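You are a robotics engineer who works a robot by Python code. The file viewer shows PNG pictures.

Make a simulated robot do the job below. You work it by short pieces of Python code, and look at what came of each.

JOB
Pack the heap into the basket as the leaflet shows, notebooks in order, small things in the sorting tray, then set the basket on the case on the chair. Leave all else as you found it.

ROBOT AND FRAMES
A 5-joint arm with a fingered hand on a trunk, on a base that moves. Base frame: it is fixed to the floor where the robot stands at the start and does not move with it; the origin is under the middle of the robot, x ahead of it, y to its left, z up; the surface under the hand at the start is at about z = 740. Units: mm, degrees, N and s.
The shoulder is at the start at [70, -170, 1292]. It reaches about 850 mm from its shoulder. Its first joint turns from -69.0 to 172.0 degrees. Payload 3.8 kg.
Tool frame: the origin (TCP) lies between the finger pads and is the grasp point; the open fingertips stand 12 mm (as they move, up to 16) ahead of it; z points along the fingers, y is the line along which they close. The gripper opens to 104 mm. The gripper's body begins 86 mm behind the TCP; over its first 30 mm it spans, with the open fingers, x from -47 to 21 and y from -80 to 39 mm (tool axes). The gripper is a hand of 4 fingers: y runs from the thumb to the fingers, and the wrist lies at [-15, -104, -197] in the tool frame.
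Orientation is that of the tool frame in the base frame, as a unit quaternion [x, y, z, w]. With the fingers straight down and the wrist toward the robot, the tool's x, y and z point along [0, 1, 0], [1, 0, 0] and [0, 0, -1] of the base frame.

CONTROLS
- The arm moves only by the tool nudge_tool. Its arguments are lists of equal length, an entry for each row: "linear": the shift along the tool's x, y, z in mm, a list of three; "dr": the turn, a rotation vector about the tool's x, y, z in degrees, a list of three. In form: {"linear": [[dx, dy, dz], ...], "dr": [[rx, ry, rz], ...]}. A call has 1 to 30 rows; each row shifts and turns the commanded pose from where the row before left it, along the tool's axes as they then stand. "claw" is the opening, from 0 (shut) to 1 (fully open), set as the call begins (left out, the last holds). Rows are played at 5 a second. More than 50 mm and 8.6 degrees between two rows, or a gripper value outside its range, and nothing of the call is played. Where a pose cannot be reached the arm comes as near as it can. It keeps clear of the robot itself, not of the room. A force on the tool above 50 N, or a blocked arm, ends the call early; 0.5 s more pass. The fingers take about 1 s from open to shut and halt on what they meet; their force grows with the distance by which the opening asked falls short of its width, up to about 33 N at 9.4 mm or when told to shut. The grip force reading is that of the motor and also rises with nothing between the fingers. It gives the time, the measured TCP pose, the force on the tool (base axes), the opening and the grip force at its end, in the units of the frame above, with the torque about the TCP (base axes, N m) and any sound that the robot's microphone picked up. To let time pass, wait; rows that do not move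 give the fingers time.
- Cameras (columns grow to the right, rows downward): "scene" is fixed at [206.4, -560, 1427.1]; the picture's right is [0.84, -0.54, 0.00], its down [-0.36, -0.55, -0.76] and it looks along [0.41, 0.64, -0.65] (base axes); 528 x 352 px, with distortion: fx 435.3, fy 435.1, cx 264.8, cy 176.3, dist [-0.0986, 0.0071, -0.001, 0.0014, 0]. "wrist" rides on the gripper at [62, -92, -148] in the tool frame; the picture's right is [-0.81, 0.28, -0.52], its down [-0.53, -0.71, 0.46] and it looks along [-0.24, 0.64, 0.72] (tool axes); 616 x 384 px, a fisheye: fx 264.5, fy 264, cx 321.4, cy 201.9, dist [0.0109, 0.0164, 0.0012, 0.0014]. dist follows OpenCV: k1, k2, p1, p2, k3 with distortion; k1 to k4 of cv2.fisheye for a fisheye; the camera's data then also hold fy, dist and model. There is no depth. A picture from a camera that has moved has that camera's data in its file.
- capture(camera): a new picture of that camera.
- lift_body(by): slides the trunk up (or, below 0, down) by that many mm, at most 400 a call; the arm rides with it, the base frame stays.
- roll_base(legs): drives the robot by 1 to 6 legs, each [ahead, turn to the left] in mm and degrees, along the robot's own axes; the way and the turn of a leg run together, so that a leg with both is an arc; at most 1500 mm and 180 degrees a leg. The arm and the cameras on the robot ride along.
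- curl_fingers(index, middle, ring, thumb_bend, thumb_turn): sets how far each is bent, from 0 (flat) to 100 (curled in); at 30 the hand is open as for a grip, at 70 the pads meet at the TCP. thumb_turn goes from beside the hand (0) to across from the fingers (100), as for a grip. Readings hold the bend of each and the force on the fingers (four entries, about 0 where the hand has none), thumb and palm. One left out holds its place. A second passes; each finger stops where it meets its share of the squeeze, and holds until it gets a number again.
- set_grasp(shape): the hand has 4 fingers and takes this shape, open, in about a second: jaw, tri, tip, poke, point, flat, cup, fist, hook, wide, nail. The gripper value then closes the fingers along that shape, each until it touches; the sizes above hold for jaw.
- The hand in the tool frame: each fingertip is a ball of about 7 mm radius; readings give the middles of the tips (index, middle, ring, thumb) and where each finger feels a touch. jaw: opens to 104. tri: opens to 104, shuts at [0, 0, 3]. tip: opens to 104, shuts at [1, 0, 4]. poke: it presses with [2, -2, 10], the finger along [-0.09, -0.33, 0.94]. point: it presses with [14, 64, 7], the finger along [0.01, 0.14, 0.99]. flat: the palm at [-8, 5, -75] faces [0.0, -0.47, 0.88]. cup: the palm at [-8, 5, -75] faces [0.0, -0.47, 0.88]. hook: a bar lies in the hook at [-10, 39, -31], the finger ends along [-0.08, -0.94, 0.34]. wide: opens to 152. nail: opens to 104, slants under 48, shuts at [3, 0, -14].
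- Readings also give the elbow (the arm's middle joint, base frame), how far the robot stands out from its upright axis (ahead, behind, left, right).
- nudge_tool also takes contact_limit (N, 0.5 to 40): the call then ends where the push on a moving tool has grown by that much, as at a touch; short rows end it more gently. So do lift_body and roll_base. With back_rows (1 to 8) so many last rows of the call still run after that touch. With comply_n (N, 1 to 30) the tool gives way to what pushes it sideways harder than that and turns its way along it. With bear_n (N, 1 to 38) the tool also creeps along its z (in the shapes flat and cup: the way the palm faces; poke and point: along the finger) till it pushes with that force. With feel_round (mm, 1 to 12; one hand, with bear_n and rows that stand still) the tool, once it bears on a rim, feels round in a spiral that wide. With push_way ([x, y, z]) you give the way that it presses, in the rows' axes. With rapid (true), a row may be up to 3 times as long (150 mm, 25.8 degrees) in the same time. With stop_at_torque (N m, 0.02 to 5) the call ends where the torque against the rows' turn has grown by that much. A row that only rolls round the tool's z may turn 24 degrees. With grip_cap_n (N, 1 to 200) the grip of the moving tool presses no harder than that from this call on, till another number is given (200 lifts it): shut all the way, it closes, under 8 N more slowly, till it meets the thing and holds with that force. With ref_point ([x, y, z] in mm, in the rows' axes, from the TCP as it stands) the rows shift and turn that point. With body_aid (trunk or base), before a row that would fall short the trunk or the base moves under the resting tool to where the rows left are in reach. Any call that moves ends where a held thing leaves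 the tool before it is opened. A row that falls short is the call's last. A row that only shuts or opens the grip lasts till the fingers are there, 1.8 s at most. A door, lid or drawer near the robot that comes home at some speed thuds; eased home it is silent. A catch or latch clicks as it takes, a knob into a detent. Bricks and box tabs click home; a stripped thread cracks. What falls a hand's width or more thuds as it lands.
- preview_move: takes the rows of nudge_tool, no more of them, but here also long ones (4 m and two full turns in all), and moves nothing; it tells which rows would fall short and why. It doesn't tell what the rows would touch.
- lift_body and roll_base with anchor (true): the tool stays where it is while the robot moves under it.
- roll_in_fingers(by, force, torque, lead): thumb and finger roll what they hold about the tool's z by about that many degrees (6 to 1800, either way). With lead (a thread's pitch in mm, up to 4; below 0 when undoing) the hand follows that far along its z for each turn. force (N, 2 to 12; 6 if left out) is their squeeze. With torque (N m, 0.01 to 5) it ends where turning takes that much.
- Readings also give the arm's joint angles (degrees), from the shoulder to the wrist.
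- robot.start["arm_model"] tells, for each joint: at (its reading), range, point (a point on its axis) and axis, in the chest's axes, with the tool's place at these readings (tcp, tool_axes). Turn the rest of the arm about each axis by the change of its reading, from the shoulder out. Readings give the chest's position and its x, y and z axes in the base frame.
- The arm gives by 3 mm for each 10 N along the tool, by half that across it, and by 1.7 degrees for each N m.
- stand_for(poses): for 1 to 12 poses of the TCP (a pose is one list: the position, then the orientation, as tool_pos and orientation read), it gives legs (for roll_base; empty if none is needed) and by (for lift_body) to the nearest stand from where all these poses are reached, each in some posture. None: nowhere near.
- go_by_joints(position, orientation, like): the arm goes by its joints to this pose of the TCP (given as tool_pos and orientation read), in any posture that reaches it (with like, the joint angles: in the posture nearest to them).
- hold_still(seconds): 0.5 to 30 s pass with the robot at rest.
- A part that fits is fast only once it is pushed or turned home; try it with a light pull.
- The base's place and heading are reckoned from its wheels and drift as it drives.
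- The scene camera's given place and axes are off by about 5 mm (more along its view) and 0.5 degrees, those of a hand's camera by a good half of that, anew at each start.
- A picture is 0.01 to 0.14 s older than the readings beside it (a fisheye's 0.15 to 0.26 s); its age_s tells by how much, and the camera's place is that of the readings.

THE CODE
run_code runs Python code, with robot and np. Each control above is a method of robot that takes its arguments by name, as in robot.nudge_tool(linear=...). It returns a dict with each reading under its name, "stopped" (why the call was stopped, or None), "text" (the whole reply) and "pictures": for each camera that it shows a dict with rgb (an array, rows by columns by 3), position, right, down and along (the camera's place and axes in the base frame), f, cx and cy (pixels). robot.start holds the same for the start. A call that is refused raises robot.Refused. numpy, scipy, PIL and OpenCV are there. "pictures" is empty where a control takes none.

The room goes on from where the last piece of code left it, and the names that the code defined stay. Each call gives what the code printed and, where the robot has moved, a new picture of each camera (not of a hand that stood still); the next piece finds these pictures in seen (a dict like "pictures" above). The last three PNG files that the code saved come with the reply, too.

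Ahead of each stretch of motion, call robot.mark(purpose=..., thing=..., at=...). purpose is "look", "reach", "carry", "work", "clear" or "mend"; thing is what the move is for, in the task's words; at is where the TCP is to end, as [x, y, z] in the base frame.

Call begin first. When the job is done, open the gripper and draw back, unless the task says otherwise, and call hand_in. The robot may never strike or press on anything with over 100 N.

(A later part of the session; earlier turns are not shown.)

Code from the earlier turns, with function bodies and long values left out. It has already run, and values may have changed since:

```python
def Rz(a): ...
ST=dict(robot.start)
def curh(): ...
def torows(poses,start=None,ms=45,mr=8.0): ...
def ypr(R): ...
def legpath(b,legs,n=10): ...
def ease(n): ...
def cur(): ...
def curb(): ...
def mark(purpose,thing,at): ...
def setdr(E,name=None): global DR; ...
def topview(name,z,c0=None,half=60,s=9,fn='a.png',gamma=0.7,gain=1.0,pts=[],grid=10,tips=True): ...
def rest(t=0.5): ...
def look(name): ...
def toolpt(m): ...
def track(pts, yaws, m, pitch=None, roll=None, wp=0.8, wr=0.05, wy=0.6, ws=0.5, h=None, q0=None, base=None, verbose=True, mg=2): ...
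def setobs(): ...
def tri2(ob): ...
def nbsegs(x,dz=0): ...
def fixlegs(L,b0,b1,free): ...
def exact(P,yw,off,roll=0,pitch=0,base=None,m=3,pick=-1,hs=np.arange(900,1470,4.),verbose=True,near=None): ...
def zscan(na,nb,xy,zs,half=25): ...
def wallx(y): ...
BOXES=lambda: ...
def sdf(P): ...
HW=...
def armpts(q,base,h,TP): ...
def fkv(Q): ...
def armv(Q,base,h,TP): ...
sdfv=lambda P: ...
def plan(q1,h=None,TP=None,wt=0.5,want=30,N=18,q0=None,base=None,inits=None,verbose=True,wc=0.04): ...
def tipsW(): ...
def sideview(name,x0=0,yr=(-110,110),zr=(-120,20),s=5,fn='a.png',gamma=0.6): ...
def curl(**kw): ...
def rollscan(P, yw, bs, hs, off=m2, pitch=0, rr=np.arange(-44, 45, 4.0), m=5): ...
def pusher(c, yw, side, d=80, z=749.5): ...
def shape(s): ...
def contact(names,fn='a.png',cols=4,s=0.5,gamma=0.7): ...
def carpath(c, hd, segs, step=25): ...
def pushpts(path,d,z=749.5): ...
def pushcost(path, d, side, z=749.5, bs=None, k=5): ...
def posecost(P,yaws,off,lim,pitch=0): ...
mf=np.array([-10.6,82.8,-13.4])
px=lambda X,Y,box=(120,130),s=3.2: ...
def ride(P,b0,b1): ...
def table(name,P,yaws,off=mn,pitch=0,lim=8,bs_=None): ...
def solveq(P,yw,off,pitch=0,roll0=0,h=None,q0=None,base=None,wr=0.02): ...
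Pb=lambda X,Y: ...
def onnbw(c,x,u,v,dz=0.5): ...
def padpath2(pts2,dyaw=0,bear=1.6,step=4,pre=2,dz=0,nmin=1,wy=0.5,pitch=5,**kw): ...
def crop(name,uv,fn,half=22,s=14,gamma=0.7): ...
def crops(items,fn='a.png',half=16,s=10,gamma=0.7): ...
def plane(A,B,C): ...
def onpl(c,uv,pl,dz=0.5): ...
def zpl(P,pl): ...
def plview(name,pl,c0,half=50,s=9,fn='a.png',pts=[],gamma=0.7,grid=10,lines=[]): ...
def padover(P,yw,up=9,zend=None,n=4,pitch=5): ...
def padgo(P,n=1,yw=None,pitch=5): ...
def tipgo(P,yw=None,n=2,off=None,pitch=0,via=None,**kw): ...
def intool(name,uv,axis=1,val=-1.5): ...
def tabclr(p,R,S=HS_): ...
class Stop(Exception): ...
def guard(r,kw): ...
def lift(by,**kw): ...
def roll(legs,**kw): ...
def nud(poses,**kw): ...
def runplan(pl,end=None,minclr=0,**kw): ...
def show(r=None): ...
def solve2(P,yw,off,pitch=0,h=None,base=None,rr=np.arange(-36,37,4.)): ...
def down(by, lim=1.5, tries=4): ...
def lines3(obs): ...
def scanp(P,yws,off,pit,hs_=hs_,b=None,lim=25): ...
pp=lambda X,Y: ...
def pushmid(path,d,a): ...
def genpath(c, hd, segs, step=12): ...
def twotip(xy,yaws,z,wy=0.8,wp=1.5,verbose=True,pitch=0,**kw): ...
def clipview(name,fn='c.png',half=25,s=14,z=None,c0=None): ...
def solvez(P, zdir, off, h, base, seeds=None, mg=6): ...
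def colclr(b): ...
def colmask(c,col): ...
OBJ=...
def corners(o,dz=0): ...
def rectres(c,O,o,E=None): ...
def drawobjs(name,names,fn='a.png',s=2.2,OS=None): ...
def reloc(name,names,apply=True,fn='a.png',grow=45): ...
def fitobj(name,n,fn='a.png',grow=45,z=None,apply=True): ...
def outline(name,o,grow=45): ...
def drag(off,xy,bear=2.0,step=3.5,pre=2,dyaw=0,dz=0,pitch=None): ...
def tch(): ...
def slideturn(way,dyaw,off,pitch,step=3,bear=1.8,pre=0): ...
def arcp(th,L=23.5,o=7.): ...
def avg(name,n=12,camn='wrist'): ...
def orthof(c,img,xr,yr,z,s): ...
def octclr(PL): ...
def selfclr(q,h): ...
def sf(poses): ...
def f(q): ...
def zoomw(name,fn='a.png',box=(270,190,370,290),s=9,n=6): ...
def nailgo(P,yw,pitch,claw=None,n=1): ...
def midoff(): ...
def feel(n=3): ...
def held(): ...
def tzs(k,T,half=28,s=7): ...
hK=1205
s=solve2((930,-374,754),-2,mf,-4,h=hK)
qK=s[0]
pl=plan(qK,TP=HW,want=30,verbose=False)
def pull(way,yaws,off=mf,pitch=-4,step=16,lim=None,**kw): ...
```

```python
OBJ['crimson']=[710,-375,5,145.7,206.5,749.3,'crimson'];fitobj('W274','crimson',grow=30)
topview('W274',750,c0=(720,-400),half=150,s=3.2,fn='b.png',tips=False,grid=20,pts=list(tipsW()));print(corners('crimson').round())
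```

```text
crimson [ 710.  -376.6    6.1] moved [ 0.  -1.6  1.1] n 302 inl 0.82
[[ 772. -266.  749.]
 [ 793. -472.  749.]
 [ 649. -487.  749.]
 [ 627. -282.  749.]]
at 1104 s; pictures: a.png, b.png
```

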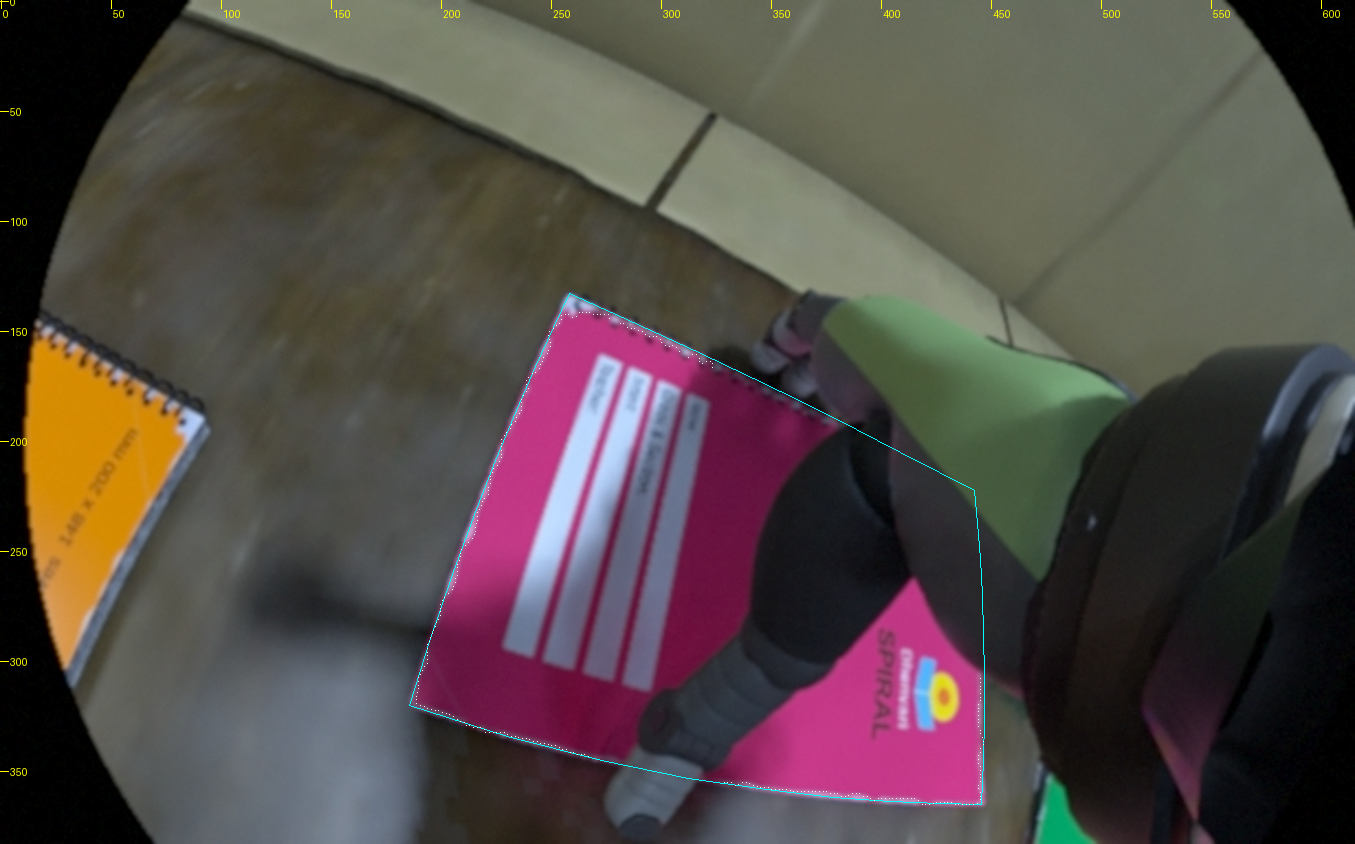

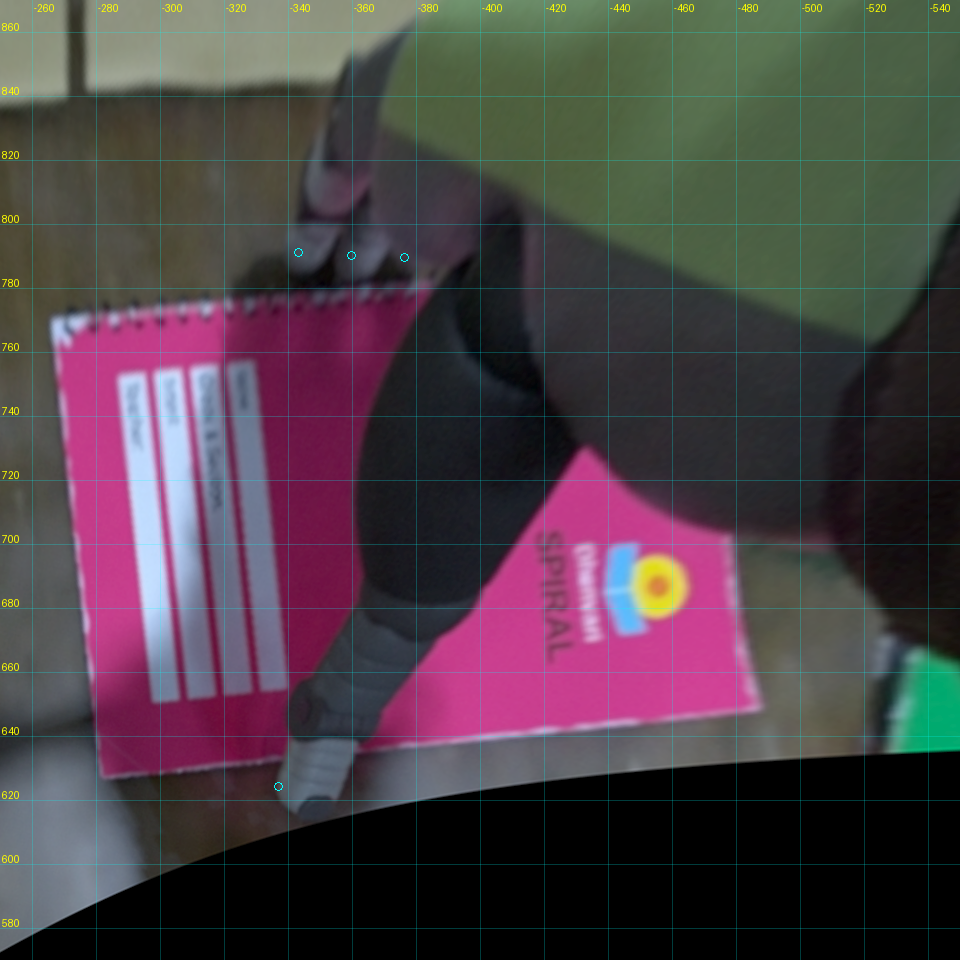

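```python
pull([(794,-364,749.8),(795,-378,749.8),(788,-379,749.7),(700,-372,749.6),(625,-361,749.6)],[-3,0,2,2,1],step=12)
OBJ['crimson']=[545,-358,2,145.7,206.5,749.3,'crimson'];look('W275');E=reloc('W275',['pink','orange'],apply=False,fn='b.png',grow=25);fitobj('W275','crimson',grow=30);print(corners('crimson').round())
```

```text
t 1107.9 p [ 541.  -352.6  742.2] ypr [ 0.8 -4.  -0.7] q [-10.4   0.9 119.6 -76.2   0.1] h 1221.3 base [ 133.6 -199.8    0.8] F [-0.3, -0.2, 0.6] w 152.3 gf 0.1 ff [0.0, 0.3, 0.0, 0.0, 0.1, 0.0] 
    ['touch: [-, [-12.3, 77.5, -10.1], -, -]']
tip [ 624.6 -361.9  749.9] ['touch: [-, [-12.3, 77.5, -10.1], -, -]']
reloc shift [ 5.1  0.4 -1.1] at [ 548.4 -178.8] inliers {'pink': 57, 'orange': 153} 0.77
crimson [ 544.6 -372.4   10.6] moved [ -0.4 -14.4   8.6] n 327 inl 0.74
[[ 597. -258.  749.]
 [ 635. -460.  749.]
 [ 492. -487.  749.]
 [ 454. -284.  749.]]
at 1108 s; pictures: scene, wrist, b.png, a.png
```

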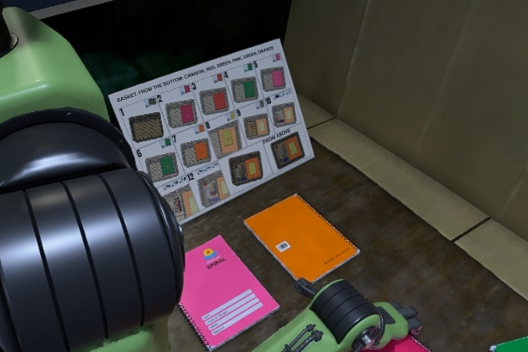

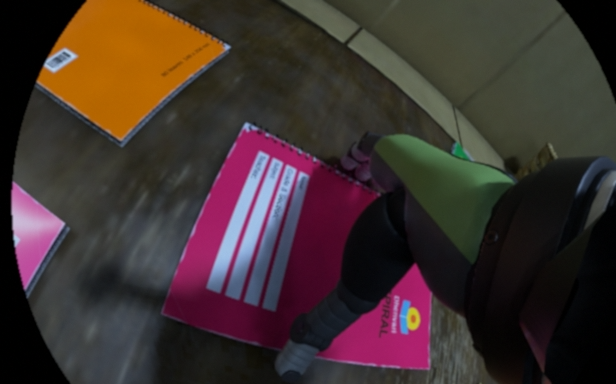

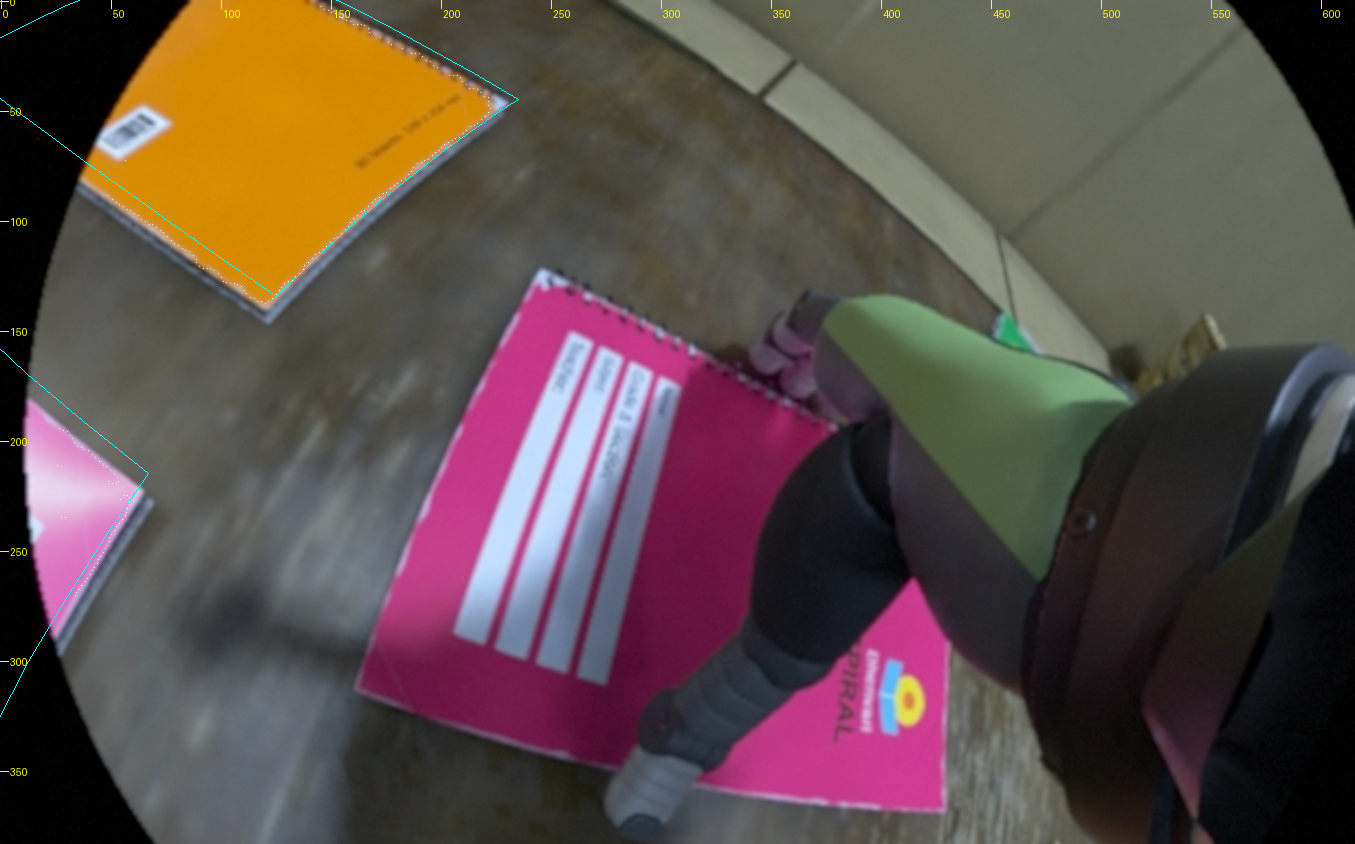

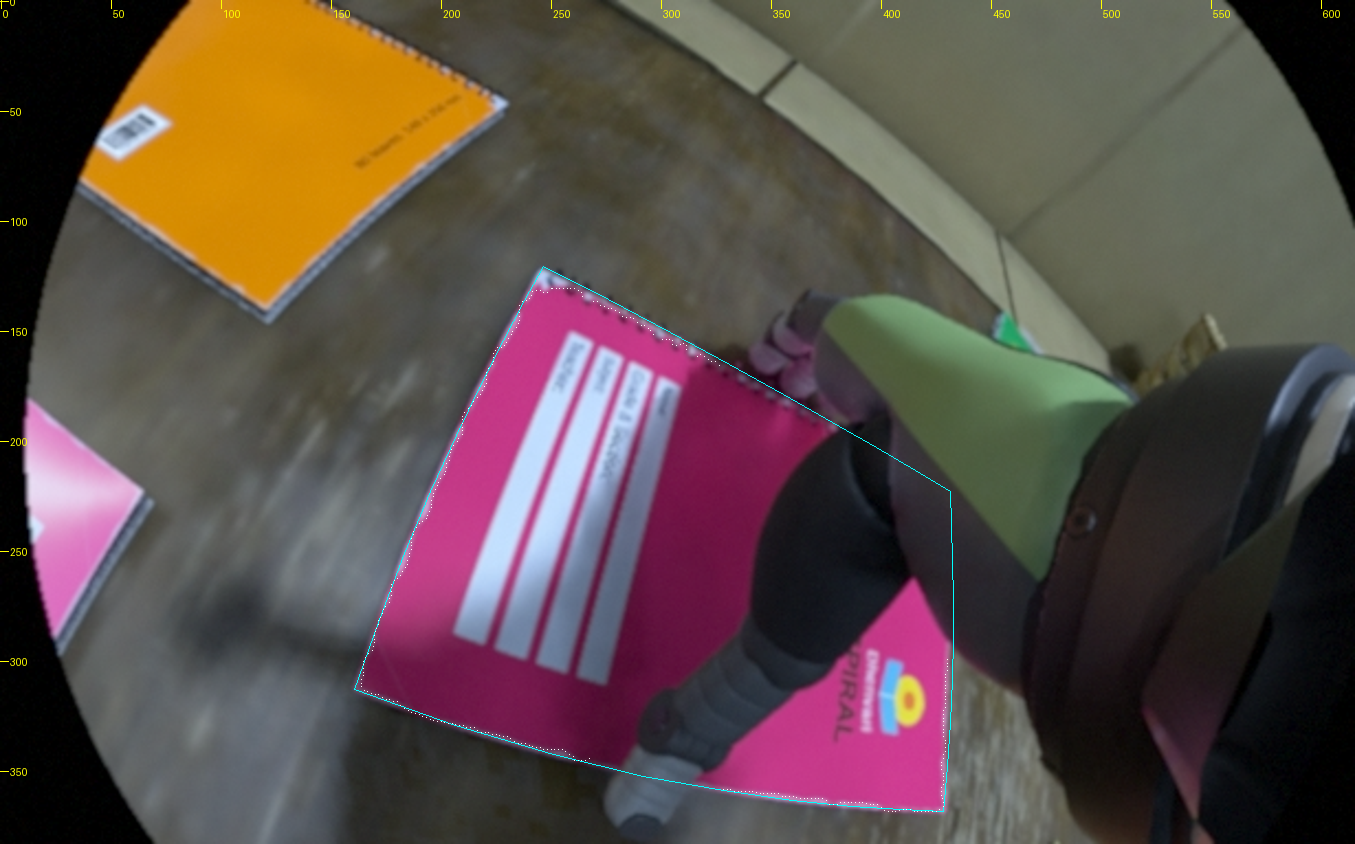

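```python
pull([(632,-366,750.2),(636,-384,750.2),(629,-386,749.8),(560,-384,749.6)],[0,-3,-4,-7],step=12)
OBJ['crimson']=[478,-365,3,145.7,206.5,749.3,'crimson'];look('W276');fitobj('W276','crimson',grow=30);print(corners('crimson').round(),tipsW().round())
```

```text
t 1110.8 p [ 481.2 -362.8  743. ] ypr [-6.8 -4.1  2.4] q [-21.9   3.7 128.1 -73.3  11. ] h 1221.3 base [ 133.7 -199.8    0.8] F [0.6, -0.3, 0.1] w 151.8 gf 0.1 ff [0.0, 0.8, 0.4, 0.0, 0.0, 0.1] 
    ['touch: [-, [-13.4, 78.3, -10.0], -, -]']
tip [ 562.8 -383.7  750. ] ['touch: [-, [-13.4, 78.3, -10.0], -, -]']
crimson [ 477.4 -361.9    2.3] moved [-0.6  3.1 -0.7] n 356 inl 0.68
[[ 546. -256.  749.]
 [ 554. -462.  749.]
 [ 409. -468.  749.]
 [ 401. -262.  749.]] [[ 565. -368.  752.]
 [ 564. -384.  750.]
 [ 561. -401.  753.]
 [ 399. -353.  764.]]
at 1111 s; pictures: scene, wrist, a.png
```

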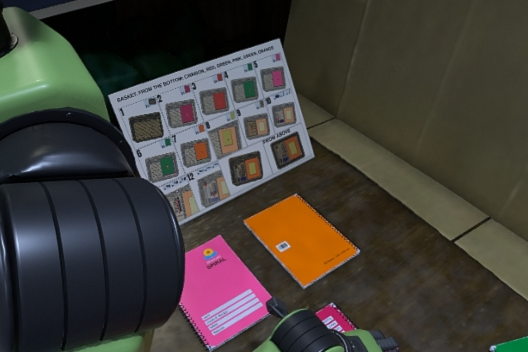

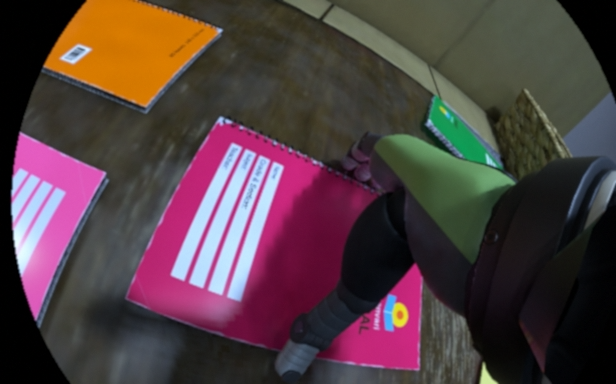

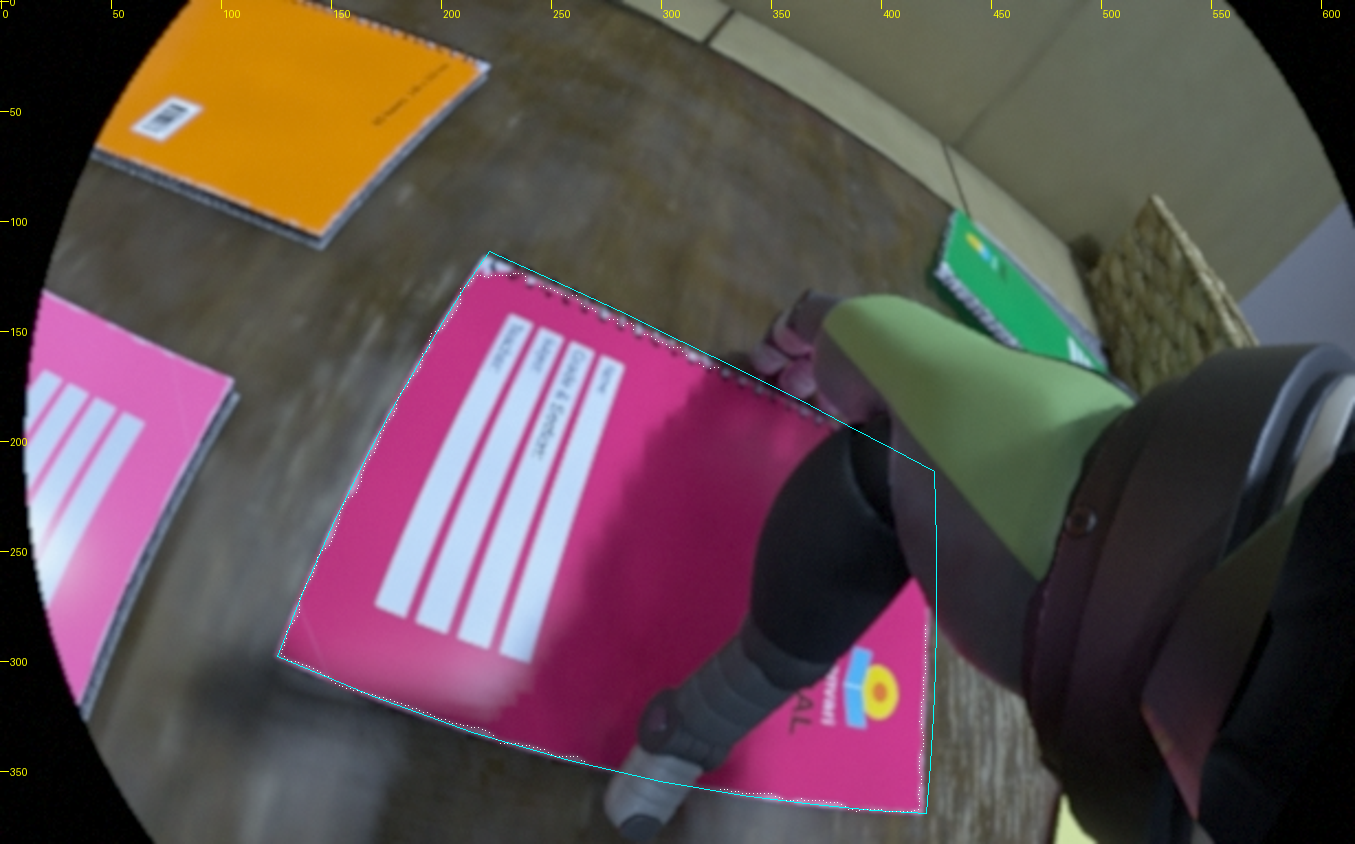

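```python
pull([(567,-381,750.2),(566,-368,750.2),(559,-367.5,749.8)],[-6,-5,-5],step=10)
roll([(-205,2)])
OBJ['crimson']=[272,-352,0,145.7,206.5,749.3,'crimson'];look('W277');E=reloc('W277',['pink','orange','red'],apply=False,fn='b.png',grow=25);print(E)
```

```text
Traceback (most recent call last):
  File "code530", line 1, in <module>
    pull([(567,-381,750.2),(566,-368,750.2),(559,-367.5,749.8)],[-6,-5,-5],step=10)
    ~~~~^^^^^^^^^^^^^^^^^^^^^^^^^^^^^^^^^^^^^^^^^^^^^^^^^^^^^^^^^^^^^^^^^^^^^^^^^^^
  File "code526", line 7, in pull
    if 'short' in tx: raise Stop(tx)
                      ^^^^^^^^^^^^^^
Stop: would fall short: row 3 (row 3: the arm would meet the robot's body; short by 4.0 mm and 0.0 degrees; the last pose is in reach with the trunk moved by 150.0 mm; with body_aid the robot looks for a place from which the rows are in reach)
fingertips at the last pose, as now bent (base frame): [[539.0, -376.0, 751.0], [536.0, -392.0, 748.0], [534.0, -409.0, 751.0], [374.0, -359.0, 763.0]]
at 1111 s; pictures: scene, wrist
```

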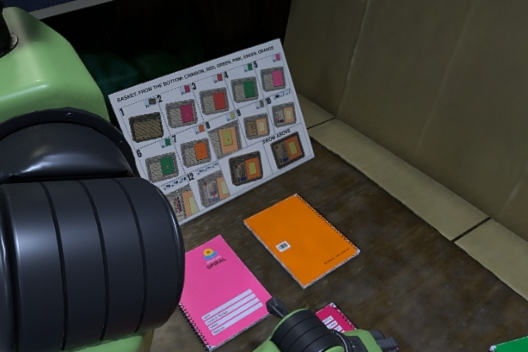

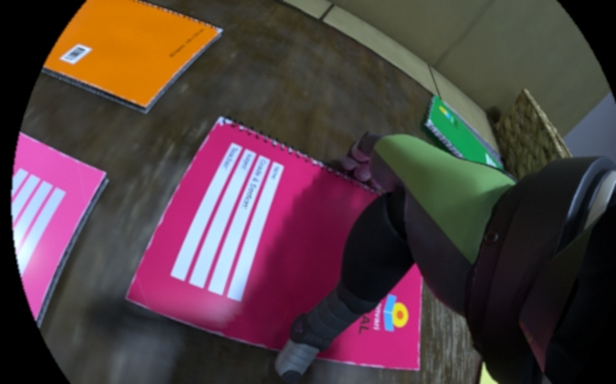

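```python
b=curb();Pl=Rz(-b[2])@(toolpt(mf)-[b[0],b[1],0])
for bb in legpath(b,[(5,2.0),(-205,2)],n=2): print(bb.round(1),(Rz(bb[2])@Pl+[bb[0],bb[1],0]).round(1))
roll([(5,2.0),(-205,2)])
OBJ['crimson']=[275,-352,0,145.7,206.5,749.3,'crimson'];look('W277');E=reloc('W277',['pink','orange','red'],apply=False,fn='b.png',grow=25);print(E)
```

```text
[ 133.7 -199.9    0.8] [ 562.8 -383.8  749.9]
[ 136.2 -199.8    1.8] [ 568.4 -376.2  749.9]
[ 138.7 -199.7    2.8] [ 573.9 -368.6  749.9]
[  36.4 -205.7    3.8] [ 474.5 -366.9  749.9]
[ -65.8 -213.5    4.8] [ 375.  -367.   749.9]
t 1115.6 p [ 283.6 -352.9  743. ] ypr [-2.9 -3.9  2.6] q [-22.    3.7 128.1 -73.2  11.3] h 1221.5 base [ -75.6 -212.8    4.9] F [0.2, -0.1, 0.0] w 151.7 gf 0.1 ff [0.0, 0.0, 0.0, 0.1, 0.0, 0.0] 
reloc shift [ 4.9  2.8 -0.5] at [ 413.9 -240.7] inliers {'pink': 89, 'orange': 50, 'red': 43} 0.84
[ 7.1  6.5 -0.5]
at 1116 s; pictures: scene, wrist, b.png
```

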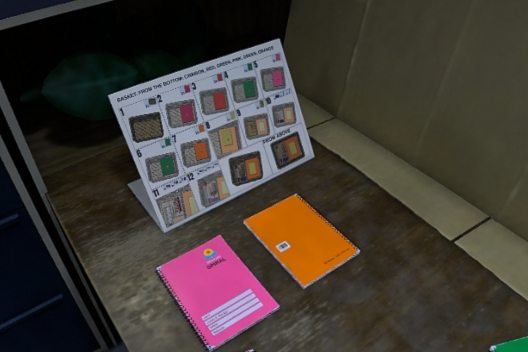

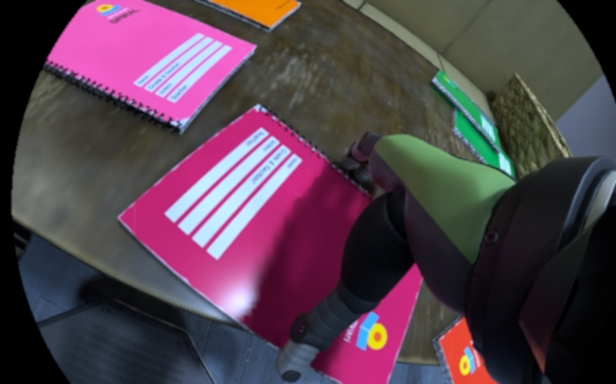

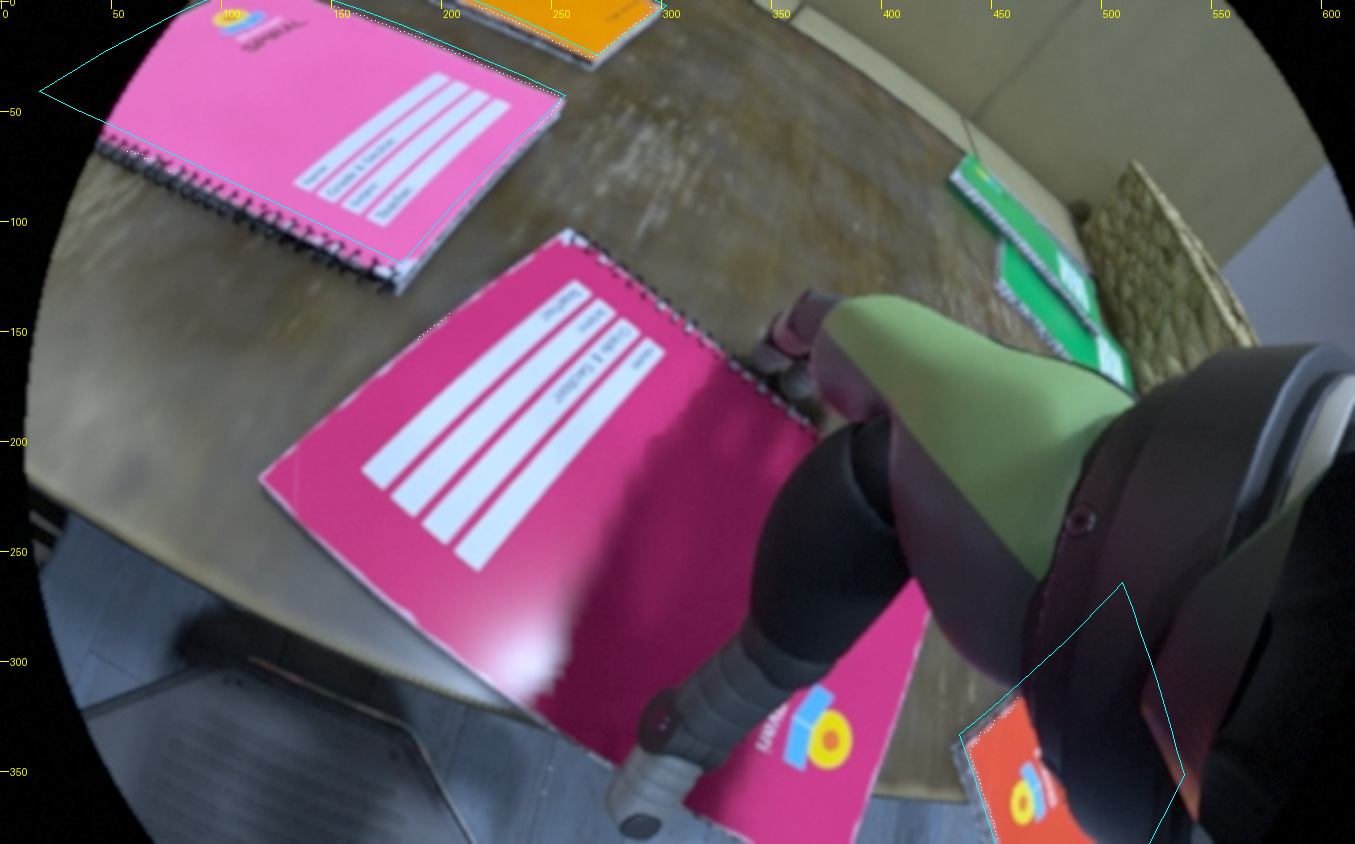

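```python
setdr(E,'W277');OBJ['crimson']=[280,-340,-10,145.7,206.5,749.3,'crimson'];fitobj('W277','crimson',grow=30);print(corners('crimson').round(),tipsW().round(),curb())
xf=lambda y:223-0.075*(y+380)
topview('W277',741,c0=(270,-340),half=150,s=3.2,fn='b.png',tips=False,grid=20,pts=[(xf(y),y) for y in range(-480,-180,20)])
```

```text
crimson [ 288.  -340.7  -12.7] moved [ 8.  -0.7 -2.7] n 284 inl 0.68
[[ 382. -256.  749.]
 [ 336. -457.  749.]
 [ 194. -425.  749.]
 [ 240. -224.  749.]] [[ 372. -349.  752.]
 [ 371. -365.  750.]
 [ 370. -383.  753.]
 [ 206. -344.  763.]] [ -69.  -206.9    4.4]
at 1116 s; pictures: a.png, b.png
```

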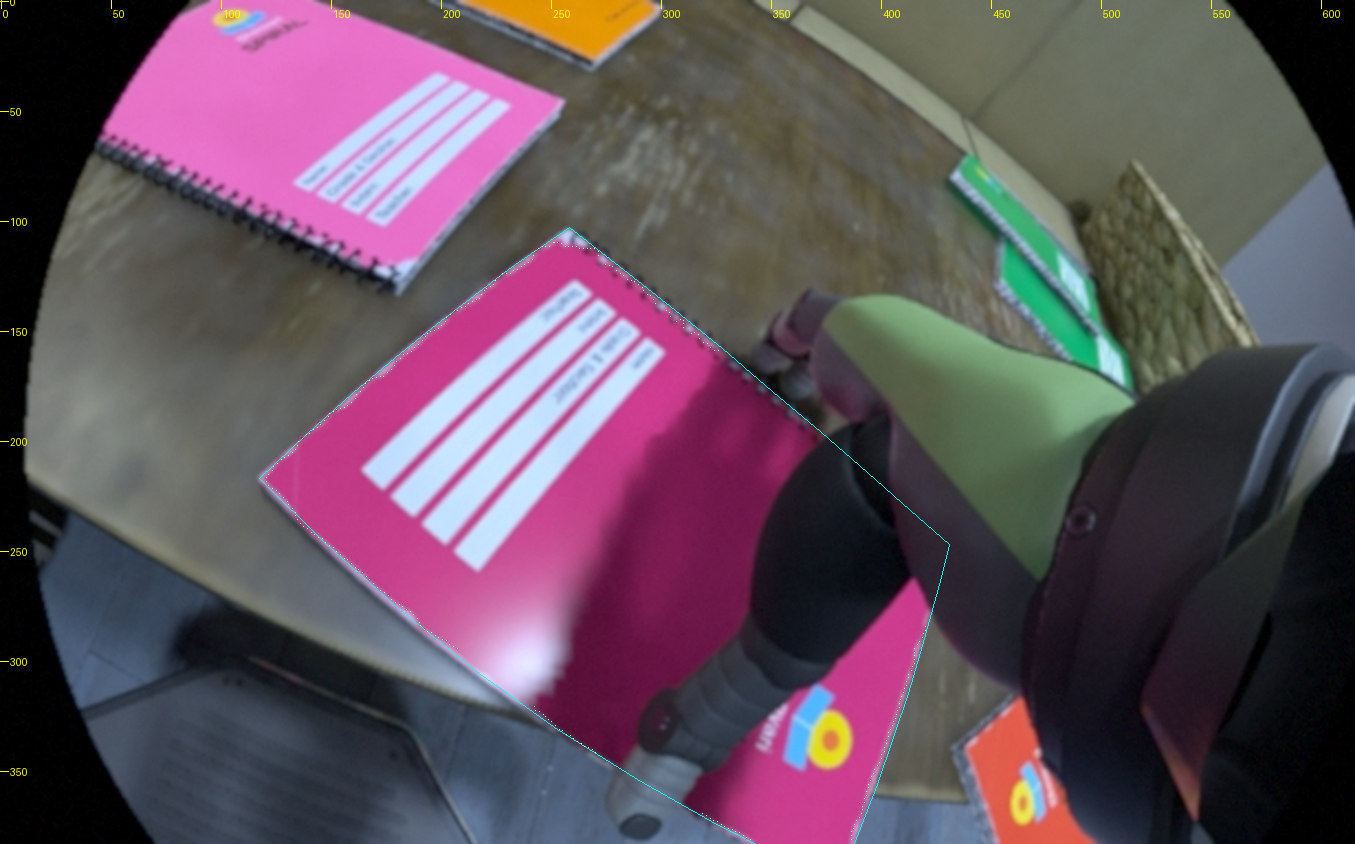

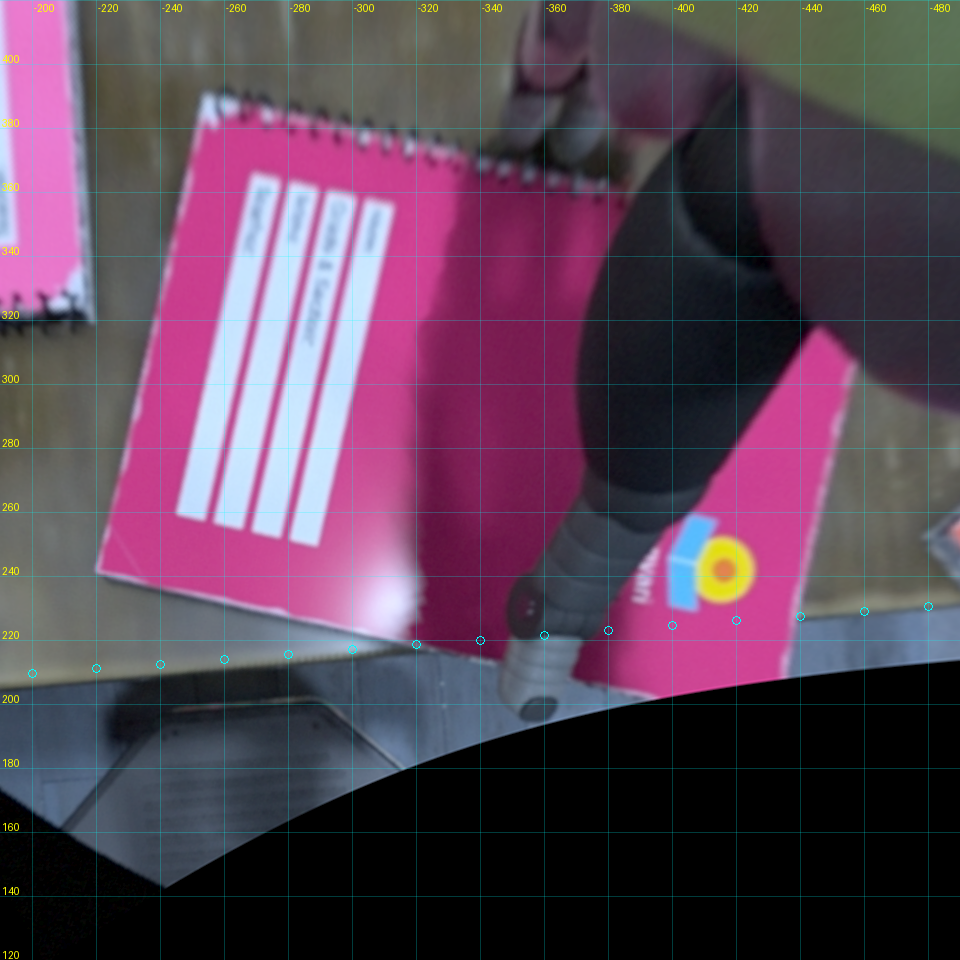

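```python
def simpush(o,paths,c2=7000,mu=1.0,edge=76.5):
    # paths: (n,k,2) contact-level finger centres (radius already in edge); returns the final pose
    x=np.array(o[:2],float);th=np.radians(o[2])
    for a,b in zip(paths[:-1],paths[1:]):
        R=np.array([[np.cos(th),-np.sin(th)],[np.sin(th),np.cos(th)]]);Lb=(b-x)@R;pen=edge-Lb[:,0];pen[np.abs(Lb[:,1])>103]=-1;k=np.argmax(pen)
        if pen[k]<=0: continue
        v=(b[k]-a[k])@R;v=np.array([-pen[k],v[1]]);r=np.array([73.,Lb[k,1]]);t=np.array([-r[1],r[0]]);M=np.eye(2)+np.outer(t,t)/c2;f=np.linalg.solve(M,v)
        if abs(f[1])>mu*abs(f[0]) or f[0]>0: d=np.array([-1,np.sign(f[1])*mu]);f=d*v[0]/(M@d)[0]
        x=x+R@f;th+=t@f/c2
    return np.r_[x,np.degrees(th)]
FO=np.array([[5.5,84.3,-15.3],[-10.8,82.7,-13],[-28.4,85.5,-17.5]]);EDGE=73+3+6.3
def basepull(legs,b=None):
    b=curb() if b is None else b;Pl=(np.array([toolpt(f) for f in FO])-[b[0],b[1],0])@Rz(b[2]);B=legpath(b,legs,n=60)
    return B,np.array([(Pl@Rz(bb[2]).T)[:,:2]+bb[:2] for bb in B])
o=OBJ['crimson']
for legs in ([(8,9.5),(-62,2)],[(8,9.5),(-70,2)],[(8,10),(-70,3)],[(8,9),(-66,3)],[(8,10),(-75,4)]):
    B,Pp=basepull(legs)
    print(legs,B[-1].round(1),Pp[60,0].round(),Pp[-1,0].round(),[ (simpush(o,Pp,c2,edge=EDGE)).round(1).tolist() for c2 in (5000,8000,12000)])
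```

```text
[(8, 9.5), (-62, 2)] [-121.1 -221.5   15.9] [ 399. -273.] [ 341. -273.] [[256.7, -357.5, -1.2], [254.1, -355.1, -3.0], [251.7, -352.8, -4.7]]
[(8, 9.5), (-70, 2)] [-128.8 -223.6   15.9] [ 399. -273.] [ 333. -275.] [[251.4, -361.2, 0.4], [248.3, -358.5, -1.7], [245.5, -355.9, -3.6]]
[(8, 10), (-70, 3)] [-128.5 -224.7   17.4] [ 399. -269.] [ 335. -264.] [[255.8, -357.8, 2.1], [252.2, -355.1, -0.1], [248.9, -352.3, -2.2]]
[(8, 9), (-66, 3)] [-124.9 -222.6   16.4] [ 398. -277.] [ 337. -270.] [[256.8, -354.7, 1.2], [253.6, -351.9, -1.0], [250.7, -349.2, -3.1]]
[(8, 10), (-75, 4)] [-133.1 -226.7   18.4] [ 399. -269.] [ 331. -258.] [[256.1, -355.8, 4.8], [251.9, -352.7, 2.2], [247.9, -349.6, -0.2]]
at 1116 s; pictures: none, as the robot has not moved
```

```python
roll([(8,10),(-75,3)])
OBJ['crimson']=[248,-357,1,145.7,206.5,749.3,'crimson'];look('W278');E=reloc('W278',['pink','orange'],apply=True,fn='b.png',grow=25);fitobj('W278','crimson',grow=30);print(corners('crimson').round(),tipsW().round(),curb())
topview('W278',741,c0=(270,-300),half=150,s=3.2,fn='b.png',tips=False,grid=20,pts=[(xf(y),y) for y in range(-440,-150,20)])
```

```text
t 1119.8 p [ 244.5 -286.2  743.1] ypr [ 9.4 -3.9  2.7] q [-22.    3.7 128.1 -73.1  11.3] h 1219.7 base [-135.9 -226.    17.2] F [0.1, 0.1, 0.5] w 151.7 gf 0.1 ff [0.4, 0.0, 0.1, 0.0, 0.0, 0.0] 
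    ['touch: [[6.7, 76.9, -9.0], -, -, -]']
reloc shift [ 2.5  2.6 -0.1] at [ 425.2 -124.6] inliers {'pink': 222, 'orange': 83} 0.89
base [-132.7 -221.8   17.1]
crimson [ 247.  -353.2    1.8] moved [-1.   3.8  0.8] n 174 inl 0.81
[[ 317. -248.  749.]
 [ 323. -454.  749.]
 [ 177. -459.  749.]
 [ 171. -252.  749.]] [[ 327. -264.  751.]
 [ 332. -280.  749.]
 [ 334. -298.  752.]
 [ 165. -296.  763.]] [-132.7 -221.8   17.1]
at 1120 s; pictures: scene, wrist, a.png, b.png
```

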